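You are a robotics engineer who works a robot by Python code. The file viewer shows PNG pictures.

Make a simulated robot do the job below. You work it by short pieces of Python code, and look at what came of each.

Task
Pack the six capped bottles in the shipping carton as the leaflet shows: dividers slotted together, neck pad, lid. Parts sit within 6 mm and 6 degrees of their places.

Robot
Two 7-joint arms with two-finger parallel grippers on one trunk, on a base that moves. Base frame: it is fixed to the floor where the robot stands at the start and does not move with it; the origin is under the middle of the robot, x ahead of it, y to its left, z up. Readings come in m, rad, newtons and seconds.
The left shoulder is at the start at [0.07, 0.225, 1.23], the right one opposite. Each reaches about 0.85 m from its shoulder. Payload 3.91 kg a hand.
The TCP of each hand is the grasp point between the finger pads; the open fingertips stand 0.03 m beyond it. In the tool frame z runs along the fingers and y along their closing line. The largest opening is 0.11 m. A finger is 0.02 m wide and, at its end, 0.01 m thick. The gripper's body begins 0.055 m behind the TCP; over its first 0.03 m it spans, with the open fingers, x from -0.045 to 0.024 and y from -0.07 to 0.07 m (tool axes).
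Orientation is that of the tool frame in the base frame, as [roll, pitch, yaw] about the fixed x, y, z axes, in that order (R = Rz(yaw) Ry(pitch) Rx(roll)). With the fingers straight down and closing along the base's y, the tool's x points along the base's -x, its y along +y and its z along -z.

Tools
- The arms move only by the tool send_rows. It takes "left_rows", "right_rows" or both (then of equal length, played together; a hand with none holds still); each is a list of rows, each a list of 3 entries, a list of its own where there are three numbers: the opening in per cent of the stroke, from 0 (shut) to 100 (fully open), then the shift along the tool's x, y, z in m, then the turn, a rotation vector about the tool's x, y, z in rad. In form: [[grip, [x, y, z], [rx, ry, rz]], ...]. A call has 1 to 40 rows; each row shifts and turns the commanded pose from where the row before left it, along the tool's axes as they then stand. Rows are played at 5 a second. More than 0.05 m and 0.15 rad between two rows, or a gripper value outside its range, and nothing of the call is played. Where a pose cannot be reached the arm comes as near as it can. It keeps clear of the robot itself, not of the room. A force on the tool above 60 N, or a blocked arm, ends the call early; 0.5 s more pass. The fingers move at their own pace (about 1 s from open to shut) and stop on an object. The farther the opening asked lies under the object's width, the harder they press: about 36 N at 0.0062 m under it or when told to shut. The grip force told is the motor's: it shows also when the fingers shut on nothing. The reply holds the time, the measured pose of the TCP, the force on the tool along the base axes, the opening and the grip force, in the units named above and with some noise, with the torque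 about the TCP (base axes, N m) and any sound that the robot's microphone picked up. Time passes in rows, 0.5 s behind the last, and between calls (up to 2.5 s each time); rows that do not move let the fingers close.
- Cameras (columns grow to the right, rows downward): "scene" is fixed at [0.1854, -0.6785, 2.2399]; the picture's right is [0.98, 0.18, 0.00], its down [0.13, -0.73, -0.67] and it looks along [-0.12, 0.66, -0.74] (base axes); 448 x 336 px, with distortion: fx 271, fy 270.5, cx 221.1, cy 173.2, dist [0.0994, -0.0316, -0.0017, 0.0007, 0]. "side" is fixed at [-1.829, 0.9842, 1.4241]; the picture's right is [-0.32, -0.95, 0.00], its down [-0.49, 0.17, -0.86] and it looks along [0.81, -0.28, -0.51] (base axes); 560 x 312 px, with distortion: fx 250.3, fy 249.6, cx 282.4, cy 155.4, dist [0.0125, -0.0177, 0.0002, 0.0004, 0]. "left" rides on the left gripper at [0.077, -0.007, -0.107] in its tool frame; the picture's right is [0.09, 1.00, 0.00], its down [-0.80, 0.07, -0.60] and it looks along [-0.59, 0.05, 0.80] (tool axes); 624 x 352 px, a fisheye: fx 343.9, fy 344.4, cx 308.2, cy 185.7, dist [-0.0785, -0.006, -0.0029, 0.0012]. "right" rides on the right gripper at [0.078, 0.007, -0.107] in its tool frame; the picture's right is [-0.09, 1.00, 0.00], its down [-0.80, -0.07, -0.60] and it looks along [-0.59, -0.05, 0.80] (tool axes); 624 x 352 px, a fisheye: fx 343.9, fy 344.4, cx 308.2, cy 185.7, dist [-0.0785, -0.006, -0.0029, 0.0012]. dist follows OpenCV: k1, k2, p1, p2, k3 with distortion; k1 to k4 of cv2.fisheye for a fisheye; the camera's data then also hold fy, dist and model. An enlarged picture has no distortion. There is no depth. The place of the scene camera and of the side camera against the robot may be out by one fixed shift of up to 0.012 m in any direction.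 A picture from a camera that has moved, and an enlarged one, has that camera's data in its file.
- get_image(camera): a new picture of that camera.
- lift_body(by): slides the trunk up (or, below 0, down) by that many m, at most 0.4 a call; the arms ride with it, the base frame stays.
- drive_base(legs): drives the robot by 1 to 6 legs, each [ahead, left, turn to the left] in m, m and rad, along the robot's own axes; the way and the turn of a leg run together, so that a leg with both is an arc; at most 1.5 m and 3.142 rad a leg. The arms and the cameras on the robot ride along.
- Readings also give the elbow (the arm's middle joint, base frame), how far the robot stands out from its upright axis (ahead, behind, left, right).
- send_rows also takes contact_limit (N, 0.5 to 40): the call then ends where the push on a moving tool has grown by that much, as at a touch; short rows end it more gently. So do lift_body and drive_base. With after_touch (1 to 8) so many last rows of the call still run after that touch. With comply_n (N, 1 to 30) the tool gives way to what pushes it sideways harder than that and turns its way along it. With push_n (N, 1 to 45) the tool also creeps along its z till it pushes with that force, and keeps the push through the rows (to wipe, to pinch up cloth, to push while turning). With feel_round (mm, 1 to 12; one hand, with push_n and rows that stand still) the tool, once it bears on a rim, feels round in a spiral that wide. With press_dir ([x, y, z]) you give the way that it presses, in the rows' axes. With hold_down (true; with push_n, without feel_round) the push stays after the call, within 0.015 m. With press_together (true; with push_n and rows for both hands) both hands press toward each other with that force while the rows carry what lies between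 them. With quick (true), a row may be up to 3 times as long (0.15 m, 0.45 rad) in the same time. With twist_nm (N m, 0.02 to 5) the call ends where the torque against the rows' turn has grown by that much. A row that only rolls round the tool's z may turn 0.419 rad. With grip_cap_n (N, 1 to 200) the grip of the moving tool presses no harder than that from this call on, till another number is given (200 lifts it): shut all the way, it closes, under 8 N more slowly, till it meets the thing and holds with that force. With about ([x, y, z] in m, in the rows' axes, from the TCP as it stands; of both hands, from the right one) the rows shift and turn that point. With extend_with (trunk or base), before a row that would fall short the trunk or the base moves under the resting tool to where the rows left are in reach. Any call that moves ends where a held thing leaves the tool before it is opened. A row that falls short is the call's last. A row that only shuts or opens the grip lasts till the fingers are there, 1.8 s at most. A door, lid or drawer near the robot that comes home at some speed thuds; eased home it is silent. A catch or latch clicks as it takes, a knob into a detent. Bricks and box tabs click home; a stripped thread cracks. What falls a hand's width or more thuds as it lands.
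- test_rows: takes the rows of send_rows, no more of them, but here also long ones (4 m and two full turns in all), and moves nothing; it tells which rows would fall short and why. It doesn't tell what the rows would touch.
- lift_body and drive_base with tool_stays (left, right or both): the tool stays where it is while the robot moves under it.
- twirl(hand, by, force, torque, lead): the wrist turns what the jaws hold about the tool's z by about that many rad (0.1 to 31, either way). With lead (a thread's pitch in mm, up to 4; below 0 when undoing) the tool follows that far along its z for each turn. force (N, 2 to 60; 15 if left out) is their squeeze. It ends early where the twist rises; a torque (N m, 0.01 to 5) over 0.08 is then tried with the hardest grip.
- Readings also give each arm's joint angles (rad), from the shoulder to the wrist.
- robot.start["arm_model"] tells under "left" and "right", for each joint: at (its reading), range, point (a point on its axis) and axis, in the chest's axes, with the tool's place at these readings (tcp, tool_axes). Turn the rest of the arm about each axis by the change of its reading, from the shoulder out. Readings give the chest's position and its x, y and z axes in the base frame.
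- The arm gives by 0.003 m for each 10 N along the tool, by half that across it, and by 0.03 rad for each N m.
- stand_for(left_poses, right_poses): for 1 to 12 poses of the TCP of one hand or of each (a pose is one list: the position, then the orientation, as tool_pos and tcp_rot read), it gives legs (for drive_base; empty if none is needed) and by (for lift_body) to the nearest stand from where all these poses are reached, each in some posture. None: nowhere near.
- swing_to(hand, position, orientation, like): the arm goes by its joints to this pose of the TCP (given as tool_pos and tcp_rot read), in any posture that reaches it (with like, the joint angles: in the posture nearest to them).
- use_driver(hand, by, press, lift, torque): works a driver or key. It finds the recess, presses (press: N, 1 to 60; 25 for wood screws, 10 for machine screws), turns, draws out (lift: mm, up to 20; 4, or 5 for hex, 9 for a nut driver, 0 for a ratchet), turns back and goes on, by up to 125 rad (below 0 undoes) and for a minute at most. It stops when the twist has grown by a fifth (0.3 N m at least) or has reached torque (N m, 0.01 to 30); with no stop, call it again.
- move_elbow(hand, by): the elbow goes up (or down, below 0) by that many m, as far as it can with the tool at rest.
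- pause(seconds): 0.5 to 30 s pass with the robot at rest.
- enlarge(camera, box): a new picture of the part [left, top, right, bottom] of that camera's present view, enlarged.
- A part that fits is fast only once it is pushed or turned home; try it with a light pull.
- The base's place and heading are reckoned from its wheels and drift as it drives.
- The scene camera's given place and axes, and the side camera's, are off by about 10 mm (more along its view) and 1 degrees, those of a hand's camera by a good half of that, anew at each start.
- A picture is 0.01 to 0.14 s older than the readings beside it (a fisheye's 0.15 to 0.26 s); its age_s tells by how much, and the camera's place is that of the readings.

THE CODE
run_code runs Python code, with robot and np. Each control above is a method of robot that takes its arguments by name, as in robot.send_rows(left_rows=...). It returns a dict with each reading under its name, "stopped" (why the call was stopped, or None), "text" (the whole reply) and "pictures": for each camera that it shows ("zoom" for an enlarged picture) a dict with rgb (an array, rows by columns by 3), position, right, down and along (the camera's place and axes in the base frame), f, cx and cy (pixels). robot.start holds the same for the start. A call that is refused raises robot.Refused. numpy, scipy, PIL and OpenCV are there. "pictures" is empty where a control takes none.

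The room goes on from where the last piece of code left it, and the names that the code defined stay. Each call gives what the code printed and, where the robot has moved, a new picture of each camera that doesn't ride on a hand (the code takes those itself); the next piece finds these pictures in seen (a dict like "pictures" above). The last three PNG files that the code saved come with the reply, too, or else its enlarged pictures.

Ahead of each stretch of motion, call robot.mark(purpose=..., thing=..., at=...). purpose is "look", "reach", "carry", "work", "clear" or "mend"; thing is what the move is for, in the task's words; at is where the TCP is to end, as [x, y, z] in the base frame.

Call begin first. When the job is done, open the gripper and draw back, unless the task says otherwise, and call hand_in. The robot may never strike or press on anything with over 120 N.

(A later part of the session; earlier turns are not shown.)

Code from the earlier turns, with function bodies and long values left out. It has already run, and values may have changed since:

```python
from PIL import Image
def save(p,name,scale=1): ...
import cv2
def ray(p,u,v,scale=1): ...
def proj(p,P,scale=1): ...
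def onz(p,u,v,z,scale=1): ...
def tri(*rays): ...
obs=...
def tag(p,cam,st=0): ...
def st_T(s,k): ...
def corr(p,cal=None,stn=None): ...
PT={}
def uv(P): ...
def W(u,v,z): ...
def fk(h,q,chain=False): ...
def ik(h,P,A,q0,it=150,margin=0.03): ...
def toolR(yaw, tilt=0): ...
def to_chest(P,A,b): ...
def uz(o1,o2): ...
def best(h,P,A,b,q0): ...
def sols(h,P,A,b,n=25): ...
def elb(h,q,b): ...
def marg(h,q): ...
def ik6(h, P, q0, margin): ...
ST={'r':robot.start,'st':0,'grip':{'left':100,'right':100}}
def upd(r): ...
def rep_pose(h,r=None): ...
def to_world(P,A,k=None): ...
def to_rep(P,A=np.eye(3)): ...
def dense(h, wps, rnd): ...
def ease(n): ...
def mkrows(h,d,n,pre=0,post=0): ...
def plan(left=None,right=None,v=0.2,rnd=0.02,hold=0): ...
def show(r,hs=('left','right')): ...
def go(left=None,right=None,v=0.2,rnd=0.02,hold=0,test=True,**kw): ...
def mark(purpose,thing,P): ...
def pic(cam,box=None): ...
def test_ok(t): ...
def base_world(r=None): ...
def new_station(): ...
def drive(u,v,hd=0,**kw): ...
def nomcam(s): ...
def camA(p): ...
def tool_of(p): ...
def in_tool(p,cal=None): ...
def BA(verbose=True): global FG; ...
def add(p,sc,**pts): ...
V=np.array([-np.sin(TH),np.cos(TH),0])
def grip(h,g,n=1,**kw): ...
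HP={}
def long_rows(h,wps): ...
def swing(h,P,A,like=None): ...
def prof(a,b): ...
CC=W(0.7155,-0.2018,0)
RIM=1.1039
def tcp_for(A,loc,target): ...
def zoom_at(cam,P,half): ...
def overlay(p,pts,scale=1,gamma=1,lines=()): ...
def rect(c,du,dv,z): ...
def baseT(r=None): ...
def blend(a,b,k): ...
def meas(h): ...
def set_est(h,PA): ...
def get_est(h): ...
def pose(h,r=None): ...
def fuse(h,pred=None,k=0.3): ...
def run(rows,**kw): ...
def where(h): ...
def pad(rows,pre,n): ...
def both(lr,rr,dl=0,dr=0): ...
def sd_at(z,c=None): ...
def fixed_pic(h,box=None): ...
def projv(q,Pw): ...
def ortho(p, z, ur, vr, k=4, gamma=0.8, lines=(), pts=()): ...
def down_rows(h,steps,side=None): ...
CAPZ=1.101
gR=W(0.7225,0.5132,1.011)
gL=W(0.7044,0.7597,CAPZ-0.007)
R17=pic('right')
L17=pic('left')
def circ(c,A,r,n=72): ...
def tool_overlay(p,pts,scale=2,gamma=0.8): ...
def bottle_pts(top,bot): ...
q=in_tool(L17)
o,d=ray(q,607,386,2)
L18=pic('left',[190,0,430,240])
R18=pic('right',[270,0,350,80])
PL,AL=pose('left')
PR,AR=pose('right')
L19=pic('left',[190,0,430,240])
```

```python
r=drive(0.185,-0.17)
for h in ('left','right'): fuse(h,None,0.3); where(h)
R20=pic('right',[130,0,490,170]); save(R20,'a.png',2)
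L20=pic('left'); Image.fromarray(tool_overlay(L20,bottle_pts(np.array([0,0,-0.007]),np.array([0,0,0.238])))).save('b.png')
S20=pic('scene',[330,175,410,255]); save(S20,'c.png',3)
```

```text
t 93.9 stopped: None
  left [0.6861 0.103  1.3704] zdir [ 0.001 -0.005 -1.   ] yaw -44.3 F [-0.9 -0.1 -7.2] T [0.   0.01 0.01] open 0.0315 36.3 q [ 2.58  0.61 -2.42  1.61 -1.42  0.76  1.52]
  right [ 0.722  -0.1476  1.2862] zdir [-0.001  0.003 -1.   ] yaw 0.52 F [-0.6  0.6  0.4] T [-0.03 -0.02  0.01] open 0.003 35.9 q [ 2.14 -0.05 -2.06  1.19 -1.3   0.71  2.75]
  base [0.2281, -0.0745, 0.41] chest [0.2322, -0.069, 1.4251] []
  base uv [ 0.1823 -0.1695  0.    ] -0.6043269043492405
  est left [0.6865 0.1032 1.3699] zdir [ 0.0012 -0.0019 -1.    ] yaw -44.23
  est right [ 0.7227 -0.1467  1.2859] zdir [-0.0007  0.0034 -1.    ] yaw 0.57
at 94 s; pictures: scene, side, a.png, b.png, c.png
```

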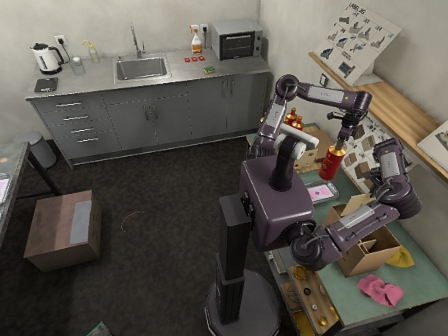

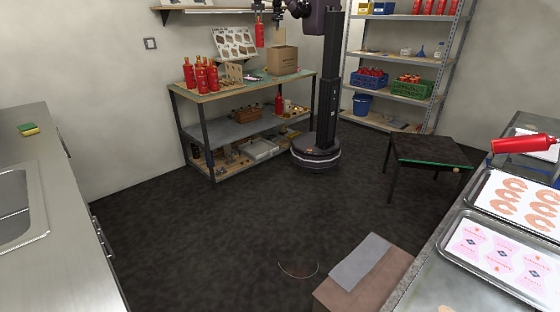

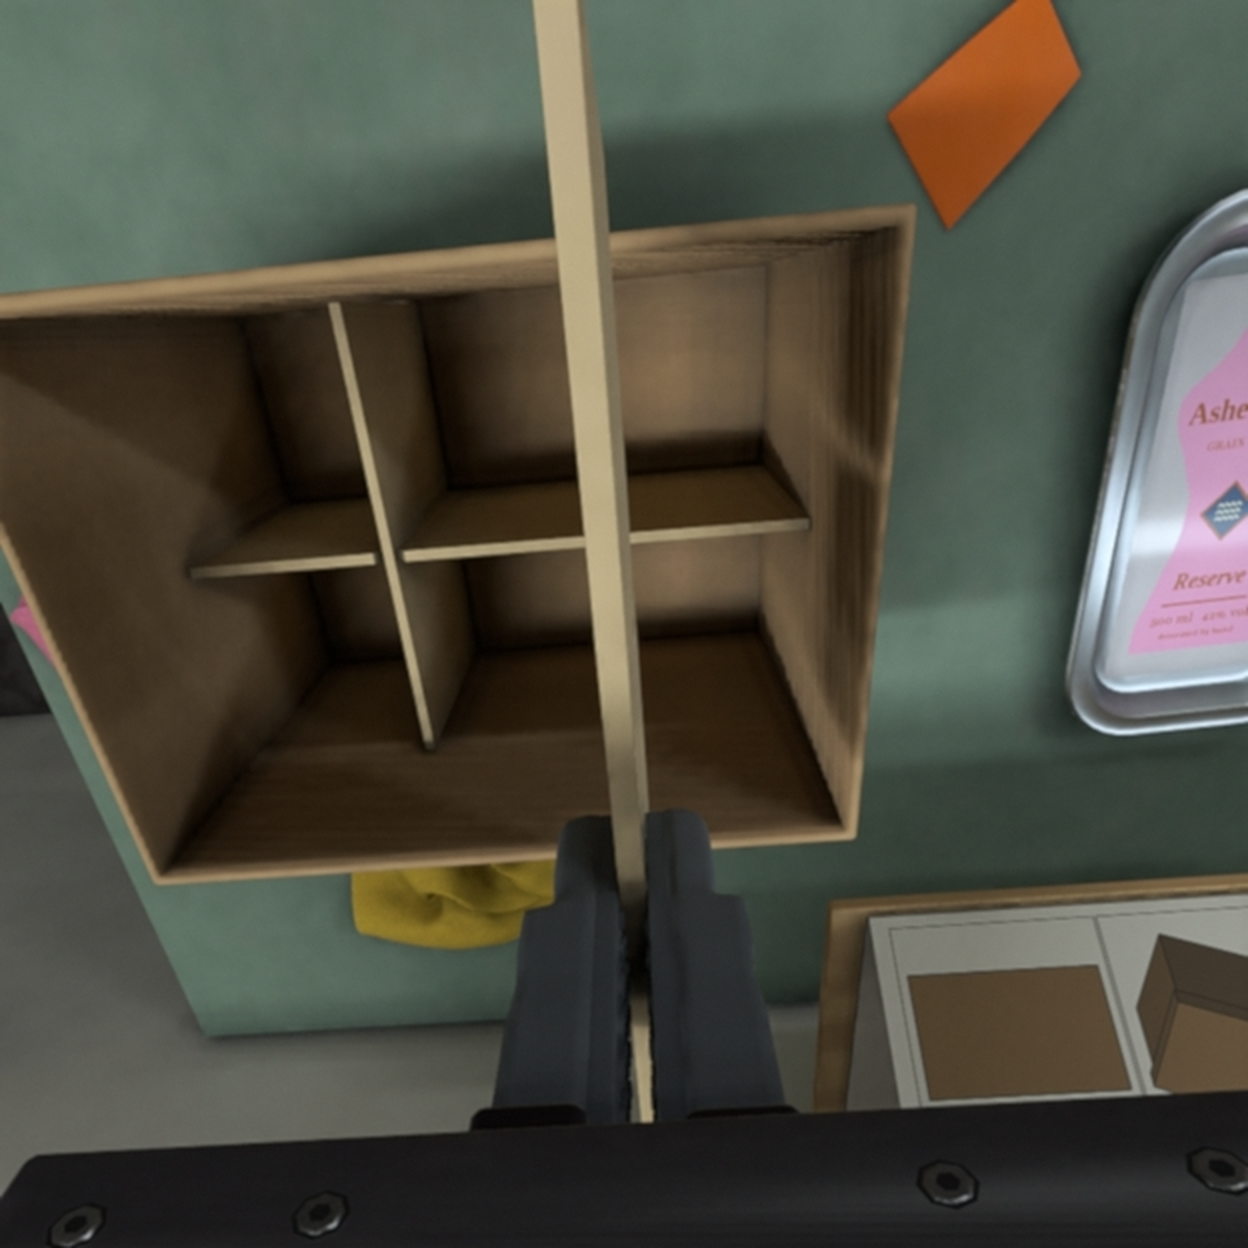

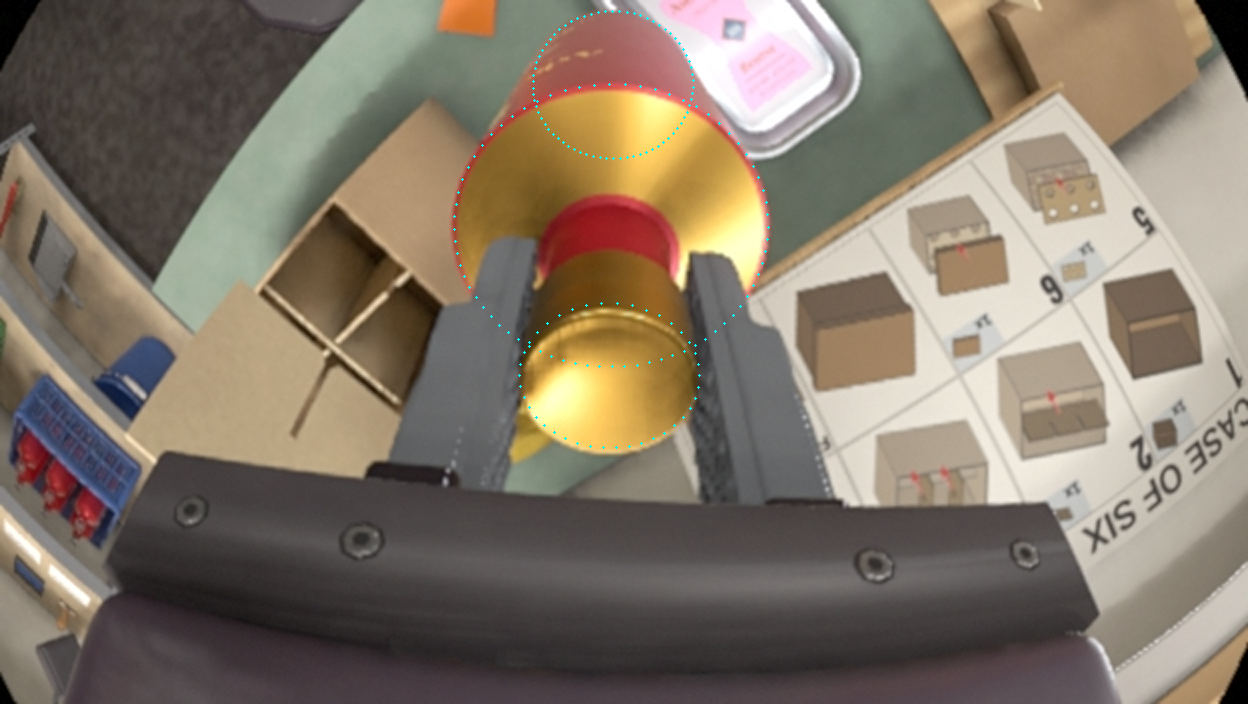

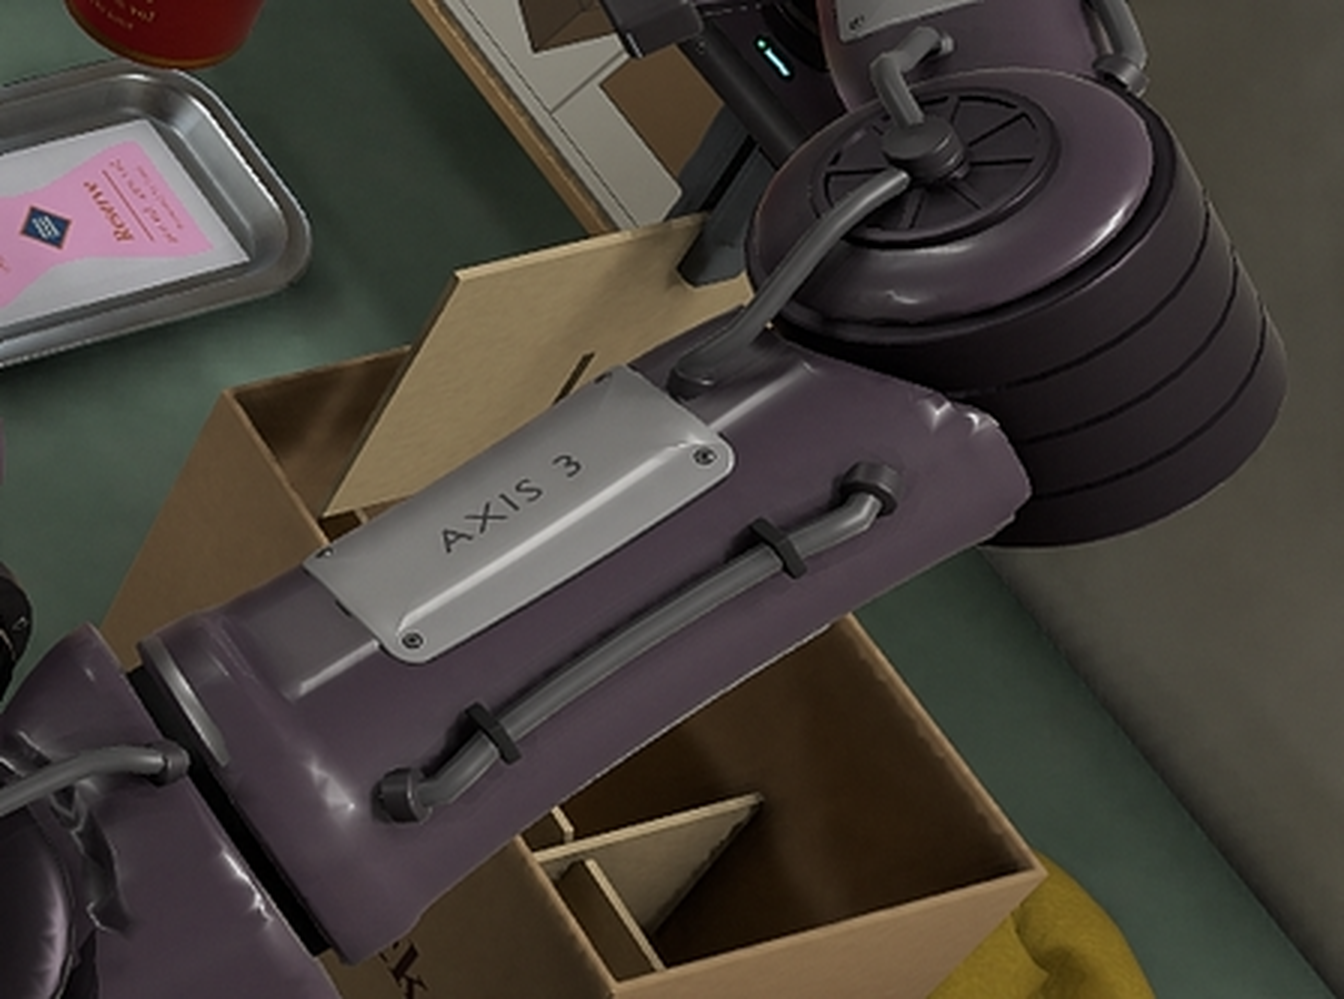

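```python
add(R20,2,c_top_FL=(916,205),c_top_BL=(856,839),c_top_BR=(157,885))
L20z=pic('left',[100,40,230,230]); save(L20z,'a.png',2)
add(L20,2,c_top_FL=(335,193),c_bot_FL=(430,98))
BA()
for h in ('left','right'): where(h)
q=corr(R20)
for n,a in dict(longL=(808,523),longR=(192,573),sN=(335,304),sF=(431,747)).items(): print(n,uv(onz(q,*a,1.0015,2)))
P0,A0=HP['s1']; c1=(PT['s1_top_F']+PT['s1_top_B'])/2
SD={n:A0.T@(c1+W(a,0,z)-P0) for n,(a,z) in dict(bN=(-0.084,-0.15),bF=(0.084,-0.15),tN=(-0.084,0),tF=(0.084,0),b=(0,-0.15),t=(0,0),s=(0,-0.075)).items()}
for k in SD: SD[k][1]=0
print(SD)
P,A=pose('right')
for n in SD: print(n,uv(P+A@SD[n]),proj(corr(L20z),P+A@SD[n]+0.002*V,2).round(),proj(corr(S20),P+A@SD[n]-0.002*V,3).round())
R21=zoom_at('right',P+A@SD['b']+W(0.01,0,0.02),22); Image.fromarray(overlay(R21,[],1.6,0.8)).save('b.png')
```

```text
cost 59.2 n 201
[('c_bot_FL', 'left', 4, [3.7, -3.5], 3.3), ('board_BL', 'left', 3, [-1.4, 2.8], 2.2), ('lid_bot_FR', 'right', 1, [1.9, 1.4], 2.2), ('tipR2', 'scene', 0, [-1.1, -5.1], 2.6)]
{'scene': array([-0.0038,  0.0046, -0.0104, -0.0054,  0.0061,  0.0049]), 'side': array([-0.005 ,  0.0093,  0.0047,  0.0151,  0.0004,  0.0044]), 'left': array([0.0013, 0.0011, 0.0057, 0.0016, 0.0004, 0.0052]), 'right': array([-0.0024, -0.0001, -0.003 , -0.0048, -0.0068, -0.0055])}
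{0: array([0., 0., 0.]), 1: array([-0.0009, -0.0009,  0.0075]), 2: array([-0.0001,  0.0024,  0.0057]), 3: array([ 0.0017, -0.0059,  0.0107]), 4: array([ 0.0068, -0.0029,  0.0113])} [0.0095 0.0289 0.0004]
  est left [0.685  0.1043 1.3699] zdir [ 0.0012 -0.0019 -1.    ] yaw -44.21
  est right [ 0.7214 -0.1455  1.2859] zdir [-0.0007  0.0034 -1.    ] yaw 0.59
longL [ 0.7157 -0.0736  1.0015]
longR [ 0.7148 -0.3289  1.0015]
sN [ 0.6313 -0.2452  1.0015]
sF [ 0.7978 -0.2448  1.0015]
{'bN': array([0.1072, 0.    , 0.155 ]), 'bF': array([-0.0608,  0.    ,  0.155 ]), 'tN': array([0.1072, 0.    , 0.005 ]), 'tF': array([-0.0608,  0.    ,  0.005 ]), 'b': array([0.0232, 0.    , 0.155 ]), 't': array([0.0232, 0.    , 0.005 ]), 's': array([0.0232, 0.    , 0.08  ])}
bN [ 0.614  -0.1461  1.131 ] [443. 695.] [326. 520.]
bF [ 0.782  -0.1443  1.1309] [1038. 1135.] [708. 423.]
tN [ 0.6141 -0.1466  1.281 ] [ -61. 1163.] [465. 284.]
tF [ 0.7821 -0.1449  1.2809] [ 862. 1654.] [878. 183.]
b [ 0.698  -0.1452  1.1309] [768. 935.] [519. 471.]
t [ 0.6981 -0.1457  1.2809] [ 460. 1440.] [674. 233.]
s [ 0.6981 -0.1455  1.2059] [ 640. 1145.] [593. 357.]
at 94 s; pictures: a.png, b.png
```

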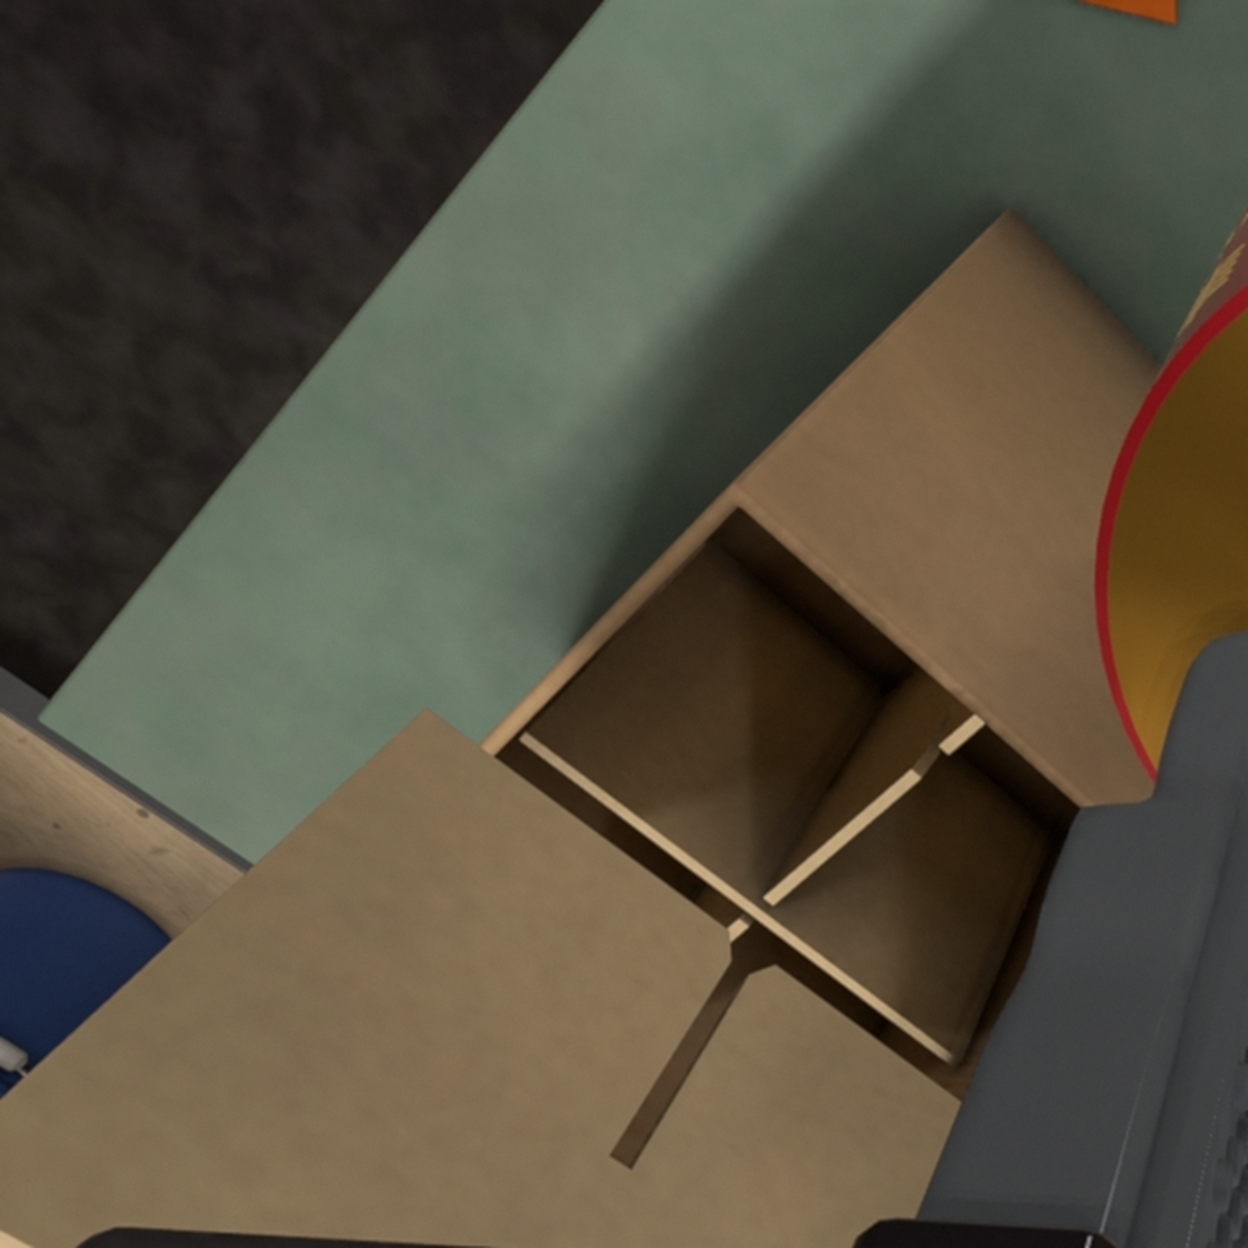

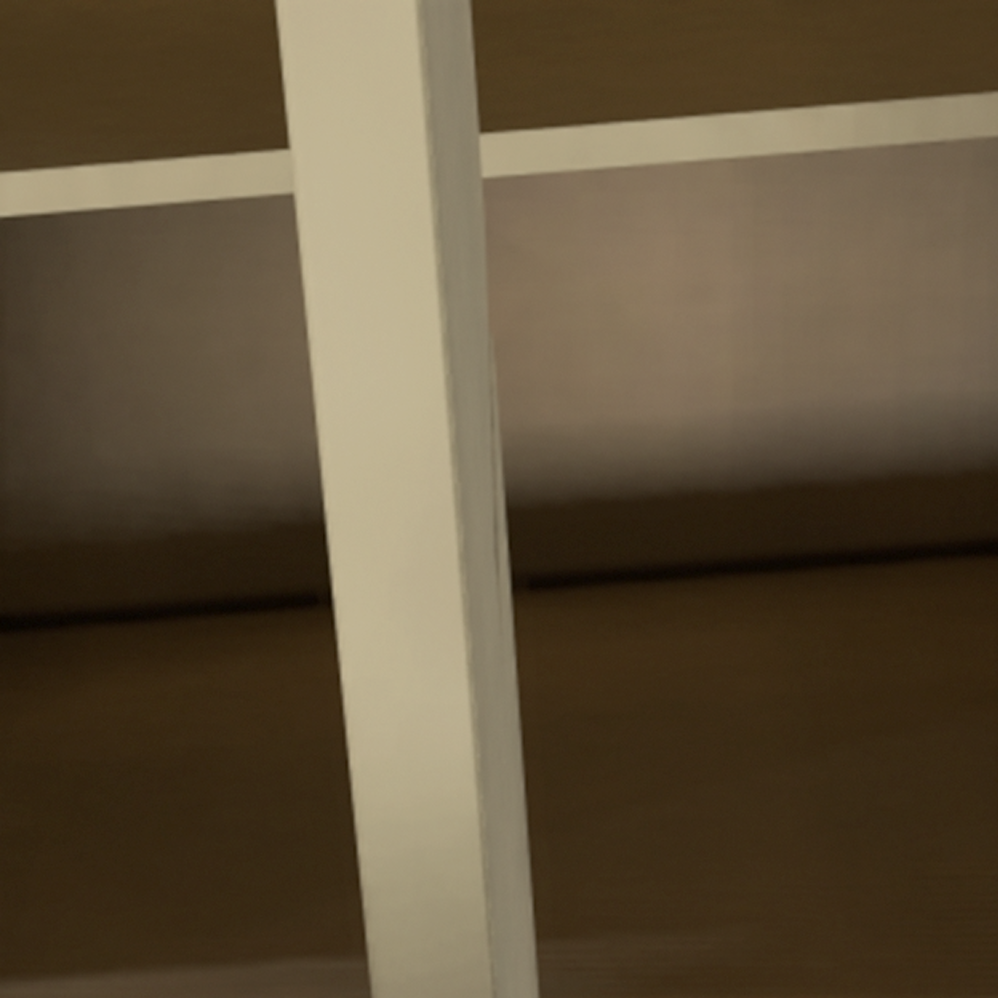

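```python
for n in ('c_top_FL','c_bot_FL'): obs[n]=[o for o in obs[n] if o[0] is not L20]
def resid(p,sc,**pts):
    q=corr(p)
    for n,a in pts.items(): print(n,'seen',uv(onz(q,*a,PT[n][2],sc)),'model',uv(PT[n]))
resid(L20z,2,c_top_FL=(737,486),c_bot_FL=(1008,209),table_FR=(39,719))
q=corr(L20z)
for n,a in dict(sN=(522,737),sF=(955,1060),ch1=(943,750),ch2=(916,773),ch3=(768,902)).items(): print(n,uv(onz(q,*a,1.0015,2)))
print(uv(onz(q,737,507,RIM,2)))
print(tri(ray(q,427,708,2),ray(corr(S20),322,512,3)), uv(tri(ray(q,427,708,2),ray(corr(S20),322,512,3))[0]))
print(uv(tri(ray(q,621,1161,2),ray(corr(S20),585,351,3))[0]))
print(uv(to_world(*tool_of(L20z))[0]),uv(to_world(*tool_of(L20z))[1][:,2]),uv(to_world(*tool_of(R20))[0]),uv(to_world(*tool_of(R20))[1][:,2]))
o,d=ray(in_tool(R21),493,338,1.6); print('chamfer far end in tool',o+d*(0.155-o[2])/d[2])
```

```text
c_top_FL seen [ 0.6266 -0.0715  1.1036] model [ 0.626  -0.0694  1.1036]
c_bot_FL seen [ 0.6258 -0.073   0.8479] model [ 0.626  -0.0696  0.8479]
table_FR seen [ 0.5042 -0.5227  0.8476] model [ 0.5031 -0.5192  0.8476]
sN [ 0.6315 -0.25    1.0015]
sF [ 0.7983 -0.2482  1.0015]
ch1 [ 0.7164 -0.1543  1.0015]
ch2 [ 0.7163 -0.1672  1.0015]
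ch3 [ 0.7163 -0.2429  1.0015]
[ 0.6295 -0.0753  1.1039]
(array([0.6181, 0.1235, 1.1345]), [0.0007, 0.0007]) [ 0.6131 -0.1463  1.1345]
[ 0.6961 -0.1458  1.209 ]
[0.6849 0.102  1.3704] [ 0.0006 -0.0018 -1.    ] [ 0.7207 -0.1469  1.2849] [-0.0024  0.0032 -1.    ]
chamfer far end in tool [0.0177 0.0018 0.155 ]
at 94 s; pictures: none, as the robot has not moved
```

```python
resid_note=None
SLOT_L=W(0.715,-0.1575,0); Ash=toolR(0.1,0.0)
mark('carry','second short divider',W(0.738,-0.158,1.007))
r=go(right=[sd_at(RIM+0.02,SLOT_L),sd_at(RIM+0.006,SLOT_L)],v=0.05,rnd=0.004,hold=1)
P,A=pose('right')
La=zoom_at('left',P+A@SD['bN'],25); Ra=zoom_at('right',SLOT_L+W(0,0,1.03),40)
Image.fromarray(ortho(La,RIM,(0.61,0.68),(-0.2,-0.11),12,0.8,rect(CC,0.086,0.13,RIM))).save('a.png'); save(Ra,'b.png',1.6)
print(uv(P+A@SD['bN']))
```

```text
t 95.3 stopped: None
  right [ 0.7374 -0.1603  1.2649] zdir [ 0.003  0.001 -1.   ] yaw 0.03 F [ 1.  -0.5 -0.1] T [-0.03 -0.03  0.  ] open 0.003 35.9 q [ 2.09 -0.05 -2.1   1.15 -1.28  0.68  2.72]
  base [0.2282, -0.0746, 0.41] chest [0.2336, -0.0697, 1.4241] ["right joints allow a turn about the tool's z of: [0.349, -6.109]"]
  off right [-0.8 -2.9  0.2] [ 0.1 -3.6 -1.4]
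  est right [ 0.738  -0.1583  1.265 ] zdir [ 0.0011  0.     -1.    ] yaw 0.08
[ 0.6309 -0.1585  1.1098]
at 95 s; pictures: scene, side, a.png, b.png
```

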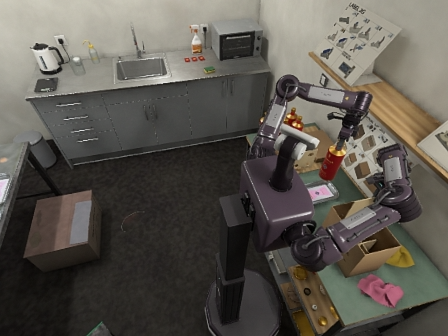

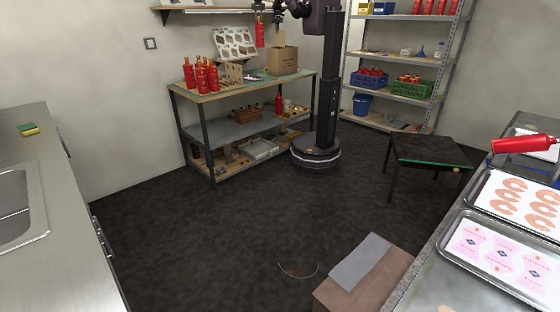

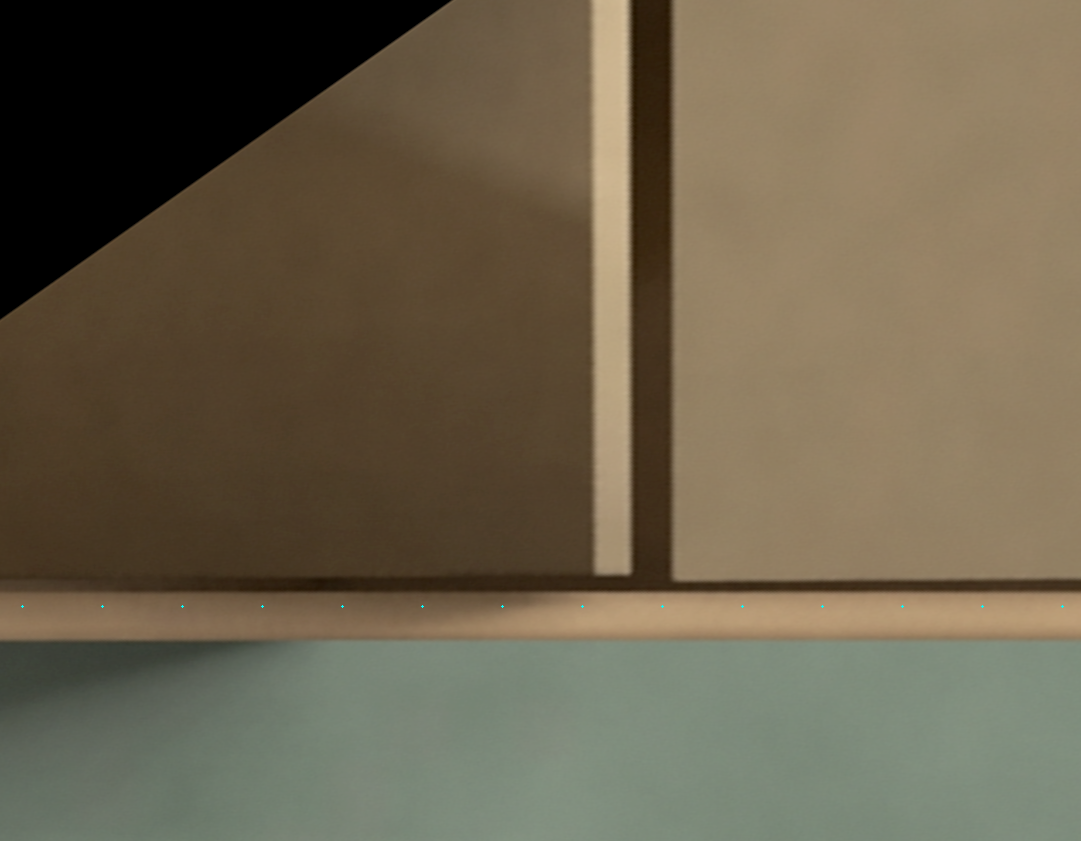

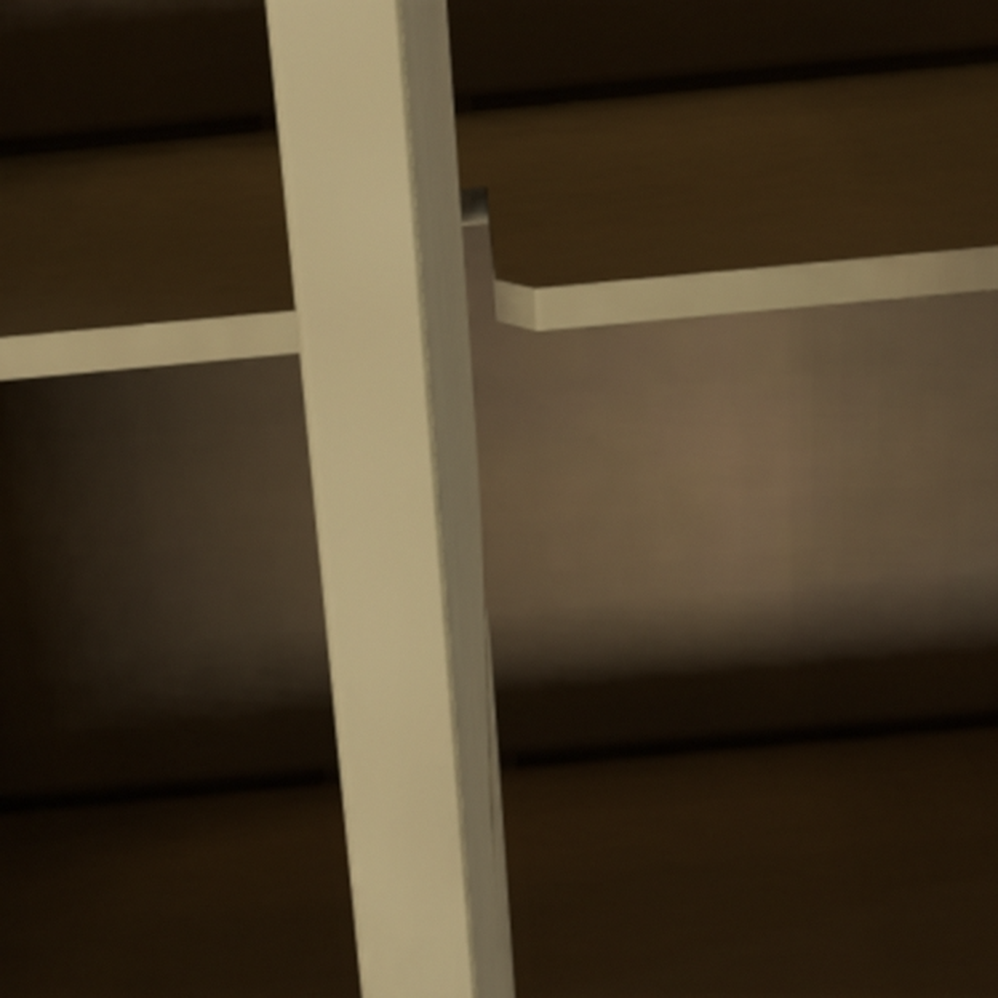

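```python
mark('work','second short divider',W(0.738,-0.158,1.007))
r=run(down_rows('right',[0.001,0.002,0.003,0.004,0.004],W(0.0008,-0.0003,0)),contact_limit=3)
if not r['stopped']:
    P,A=pose('right'); zb=(P+A@SD['b'])[2]
    r=go(right=[(P+W(0,0,1.009-zb),A)],v=0.07,hold=1)
P,A=pose('right'); print(uv(P+A@SD['b']))
La=zoom_at('left',SLOT_L+W(0,0,1.005),25); Ra=zoom_at('right',SLOT_L+W(0,0,1.005),30)
save(La,'a.png',1.6); save(Ra,'b.png',1.6)
```

```text
t 96.7 stopped: None
  right [ 0.739  -0.1613  1.2513] zdir [ 0.003  0.001 -1.   ] yaw 0.03 F [ 0.3  0.2 -0.5] T [ 0.   -0.01  0.02] open 0.003 36.0 q [ 2.06 -0.05 -2.1   1.15 -1.26  0.66  2.73]
  base [0.2282, -0.0746, 0.41] chest [0.2338, -0.0698, 1.4242] ["right joints allow a turn about the tool's z of: [0.349, -6.109]"]
  off right [ 0.3 -2.9 -0.3] [ 0.3 -3.2 -1.5]
  est right [ 0.7389 -0.1595  1.2509] zdir [ 0.002   0.0001 -1.    ] yaw 0.05
t 98.8 stopped: None
  right [ 0.7405 -0.1623  1.1652] zdir [ 0.003  0.001 -1.   ] yaw 0.03 F [-0.4 -0.2  0.6] T [-0.03 -0.02 -0.02] open 0.003 36.1 q [ 1.88 -0.04 -2.1   1.15 -1.18  0.49  2.76]
  base [0.2282, -0.0746, 0.41] chest [0.2338, -0.0699, 1.4239] ["right joints allow a turn about the tool's z of: [0.349, -6.109]"]
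  off right [ 1.  -2.9  0.5] [ 0.9 -1.  -0.9]
  est right [ 0.7392 -0.1604  1.1642] zdir [ 0.0024  0.0004 -1.    ] yaw 0.03
[ 0.7163 -0.1603  1.0091]
at 99 s; pictures: scene, side, a.png, b.png
```

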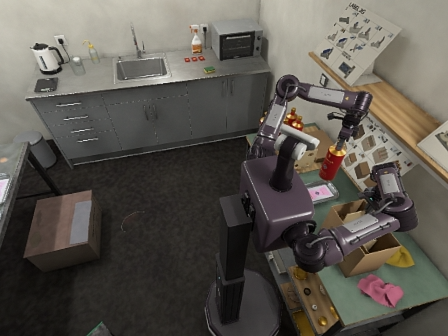

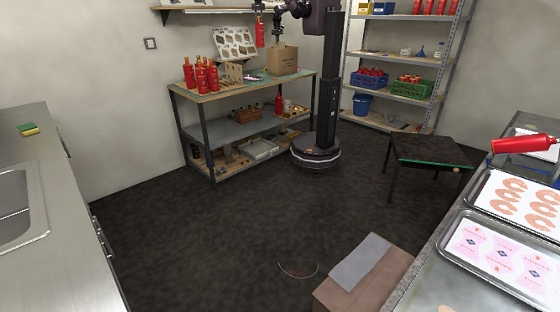

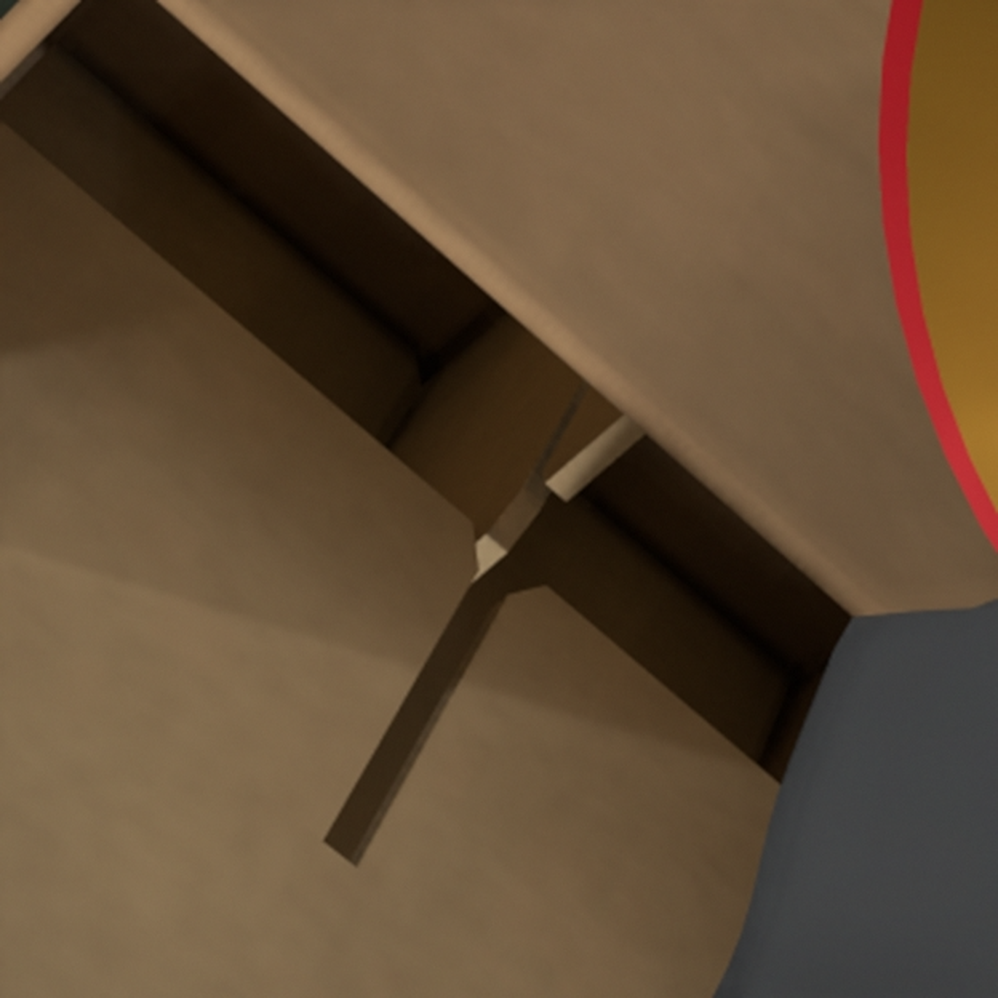

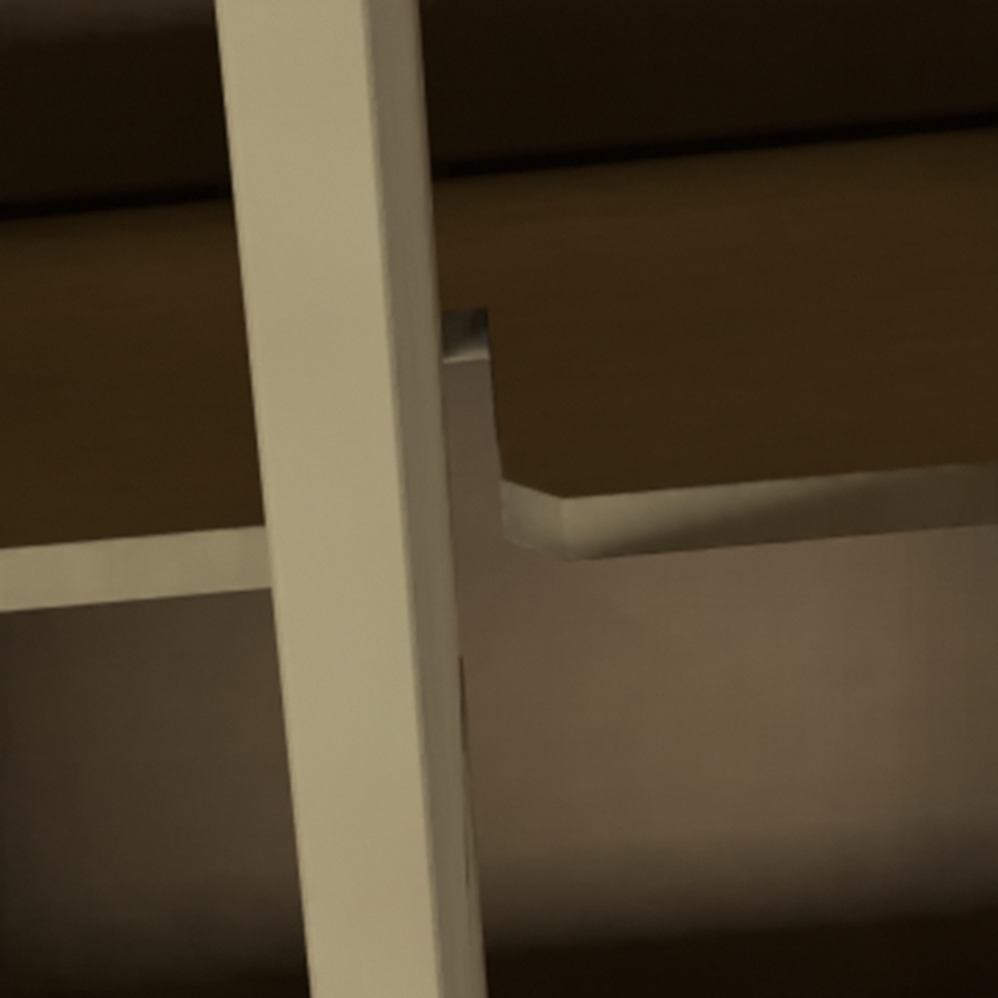

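```python
q=corr(La); c1_=uv(onz(q,556,492,1.0015,1.6)); c2_=uv(onz(q,497,544,1.0015,1.6)); print(c1_,c2_)
vf=c1_[1]-0.0075
def onv(q,a,b,v,sc): o,d=ray(q,a,b,sc); return uv(o+d*(v-o@V)/(d@V))
m=(onv(q,472,522,vf,1.6)+onv(q,548,586,vf,1.6))/2; print('mouth',m,'end',onv(q,340,853,vf,1.6))
du=(c1_[0]+c2_[0])/2-m[0]; print('du',du)
```

```text
[ 0.7173 -0.1524  1.0015] [ 0.7174 -0.1656  1.0015]
mouth [ 0.7181 -0.1599  1.0099] end [ 0.7175 -0.1599  1.0854]
du -0.0007174528629363408
at 99 s; pictures: none, as the robot has not moved
```

```python
r=run(down_rows('right',[0.0005,0.001,0.002]+[0.004]*2+[0.005]*5,W(-0.0007,0.0024,0)),contact_limit=4)
Ra=zoom_at('right',SLOT_L+W(0,0,1.005),30); save(Ra,'b.png',1.3)
if not r['stopped']:
    P,A=pose('right'); zb=(P+A@SD['b'])[2]; n=int((zb-0.8525-0.007)/0.005)
    r=run(down_rows('right',[0.005]*n+[0.0017]*10),contact_limit=4)
P,A=pose('right'); print(uv(P+A@SD['b']))
save(pic('right'),'a.png',2)
```

```text
t 101.2 stopped: None
  right [ 0.7379 -0.1592  1.1293] zdir [ 0.003  0.001 -1.   ] yaw 0.03 F [ 0.1  0.3 -0.7] T [-0.    0.01 -0.01] open 0.003 35.9 q [ 1.79 -0.04 -2.09  1.11 -1.18  0.42  2.74]
  base [0.2282, -0.0746, 0.41] chest [0.235, -0.0706, 1.4241] ["right joints allow a turn about the tool's z of: [0.349, -6.109]"]
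  off right [-0.3 -1.   0.4] [ 0.7 -0.6 -0.6]
  est right [ 0.7384 -0.1583  1.1278] zdir [ 0.0025  0.0006 -1.    ] yaw 0.02
t 107.9 stopped: stopped in row 31 (right hand): the force on the tool changed by as much as was asked; the commanded pose now lies on the row's line, as far along as the tool got
  right [ 0.7382 -0.1585  1.0073] zdir [ 0.     0.001 -1.   ] yaw -0.14 F [-0.9  0.4  2. ] T [-0.01  0.07  0.02] open 0.003 36.0 q [ 1.46 -0.11 -2.05  0.83 -1.14  0.21  2.57]
  base [0.2282, -0.0746, 0.41] chest [0.2339, -0.0709, 1.4255] ["right joints allow a turn about the tool's z of: [0.873, -5.934]", "stopped in row 31 (right hand): the force on the tool changed by as much as was asked; the commanded pose now lies on the row's line, as far along as the tool got"]
  off right [0.1 0.3 5.5] [ 0.4  2.2 -1.8]
  est right [ 0.7385 -0.1579  1.0063] zdir [ 0.0003  0.001  -1.    ] yaw -0.08
[ 0.7153 -0.1578  0.8512]
at 108 s; pictures: scene, side, b.png, a.png
```

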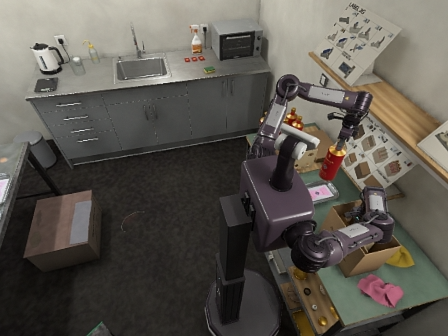

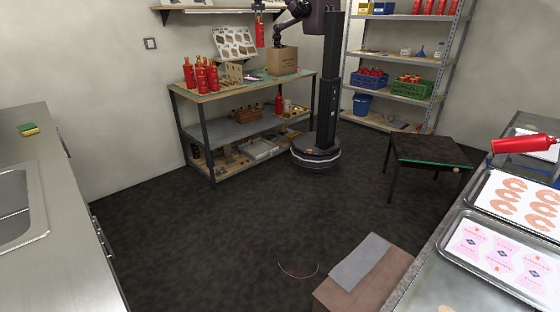

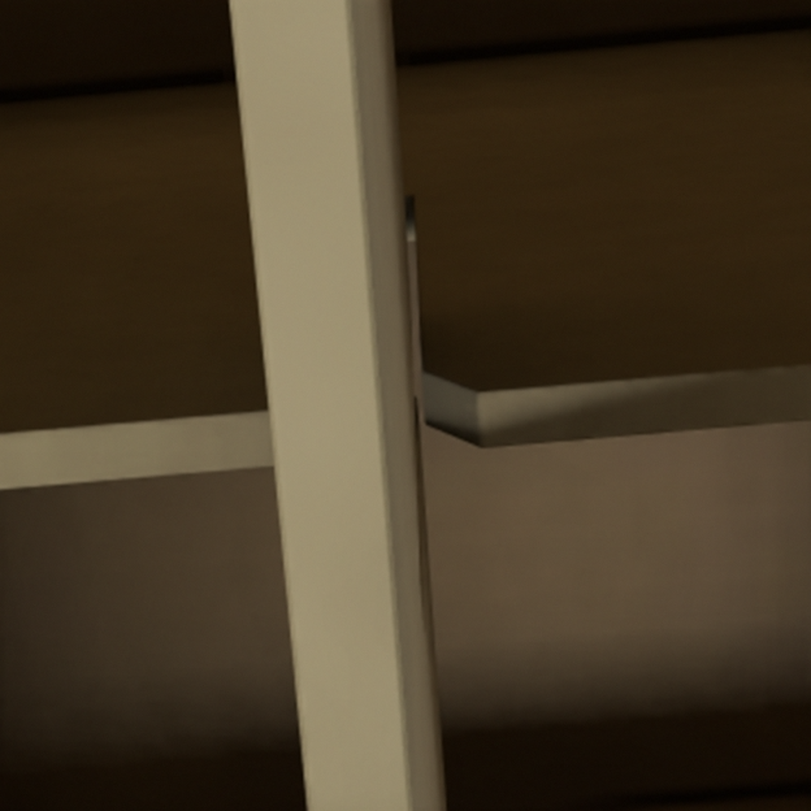

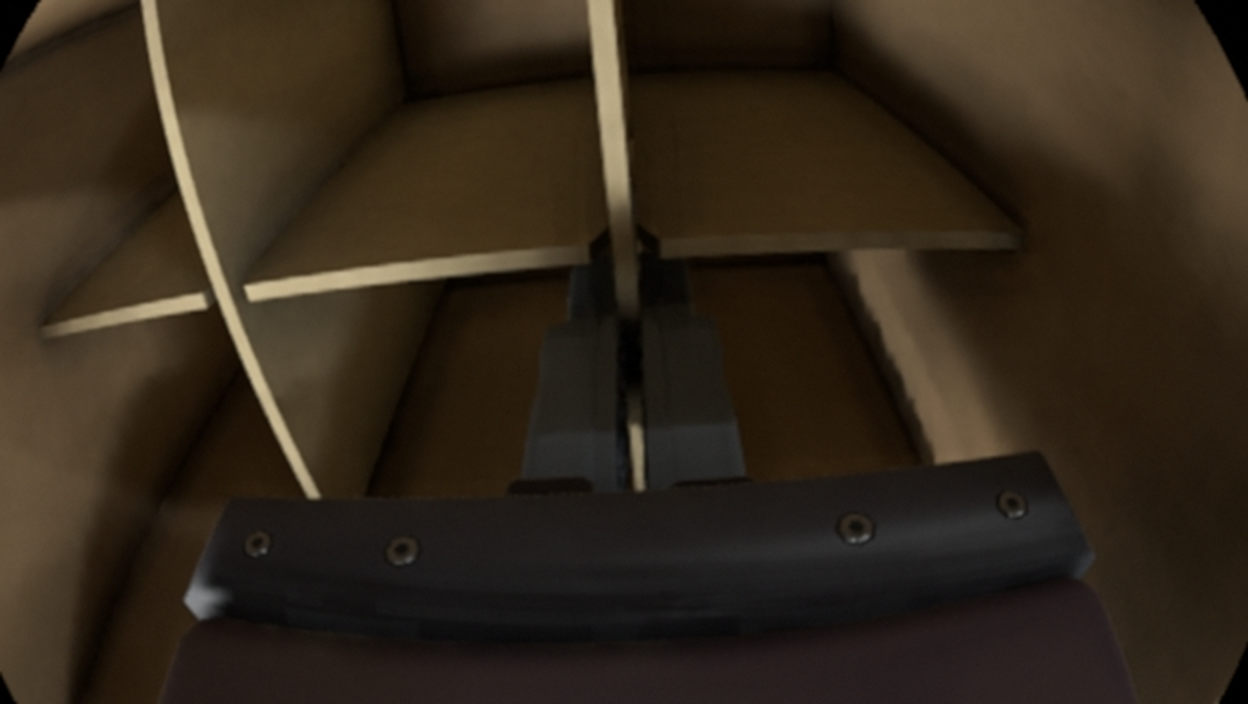

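```python
CELL={(i,j):W(u,v,0) for i,u in (('F',0.6717),('B',0.7594)) for j,v in (('L',-0.1139),('M',-0.2016),('R',-0.2896))}
FLOOR=0.852; DIVTOP=1.002
BOT=np.array([0,0,0.238])
P,A=pose('right'); ST['grip']['right']=25
rr=plan(right=[(P+W(0,0,0.14),A,25),(P+W(-0.02,-0.04,0.2),toolR(10),40),(W(0.66,-0.40,1.25),toolR(45),52)],v=0.22)
cell=CELL['B','L']; Ab=toolR(-45); off=W(-0.005,-0.005,0)
lr=plan(left=[(tcp_for(Ab,BOT,cell+off+W(0,0,RIM+0.028)),Ab),(tcp_for(Ab,BOT,cell+off+W(0,0,RIM+0.008)),Ab)],v=0.16,rnd=0.008,hold=1)
rows=both(lr,rr,11,4); print(len(rows['left_rows'])); t=robot.test_rows(**rows); print(t['text'])
if test_ok(t):
    mark('carry','first bottle',tcp_for(Ab,BOT,cell+W(0,0,FLOOR)))
    r=run(rows)
    def bottle_view(h,box=[170,0,450,200]):
        p=pic(h,box); return p
    Lb=pic('left',[150,0,470,200]); Image.fromarray(tool_overlay(Lb,circ(BOT-[0,0,0.002],np.eye(3),0.04))).save('a.png')
    P,A=pose('left'); bc=P+A@BOT; print(uv(bc))
    Image.fromarray(ortho(Lb,RIM,(0.66,0.83),(-0.2,-0.04),6,0.7,rect(CC,0.086,0.13,RIM),circ(bc,np.eye(3),0.04))).save('b.png')
    save(pic('right'),'c.png',2)
```

```text
23
every row is in reach
t 114.5 stopped: None
  left [ 0.7515 -0.1197  1.351 ] zdir [-0.003  0.    -1.   ] yaw -44.9 F [-0.6 -0.1 -5.4] T [ 0.01 -0.02 -0.01] open 0.0315 35.9 q [ 2.31  0.01 -2.29  1.16 -1.28  0.94  1.81]
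  right [ 0.6582 -0.3997  1.2484] zdir [ 0.003 -0.001 -1.   ] yaw 44.95 F [-0.1  0.7  0. ] T [-0.02 -0.    0.01] open 0.0571 0.0 q [ 2.28  0.72 -2.22  1.85 -1.3   0.45  1.79]
  base [0.2282, -0.0746, 0.41] chest [0.2355, -0.0745, 1.4249] ["left joints allow a turn about the tool's z of: [5.061, -1.222]", "right joints allow a turn about the tool's z of: [1.222, -4.887]"]
  off left [-2.4 -0.8  0.8] [0.6 1.6 2.4]
  est left [ 0.7537 -0.1191  1.3501] zdir [-0.0005  0.0002 -1.    ] yaw -44.96
  off right [-2.2 -0.1 -1.3] [-1.9 -1.5 -0.4]
  est right [ 0.6594 -0.4     1.2496] zdir [ 0.0004 -0.0006 -1.    ] yaw 44.99
[ 0.7536 -0.1191  1.1121]
at 114 s; pictures: scene, side, a.png, b.png, c.png
```

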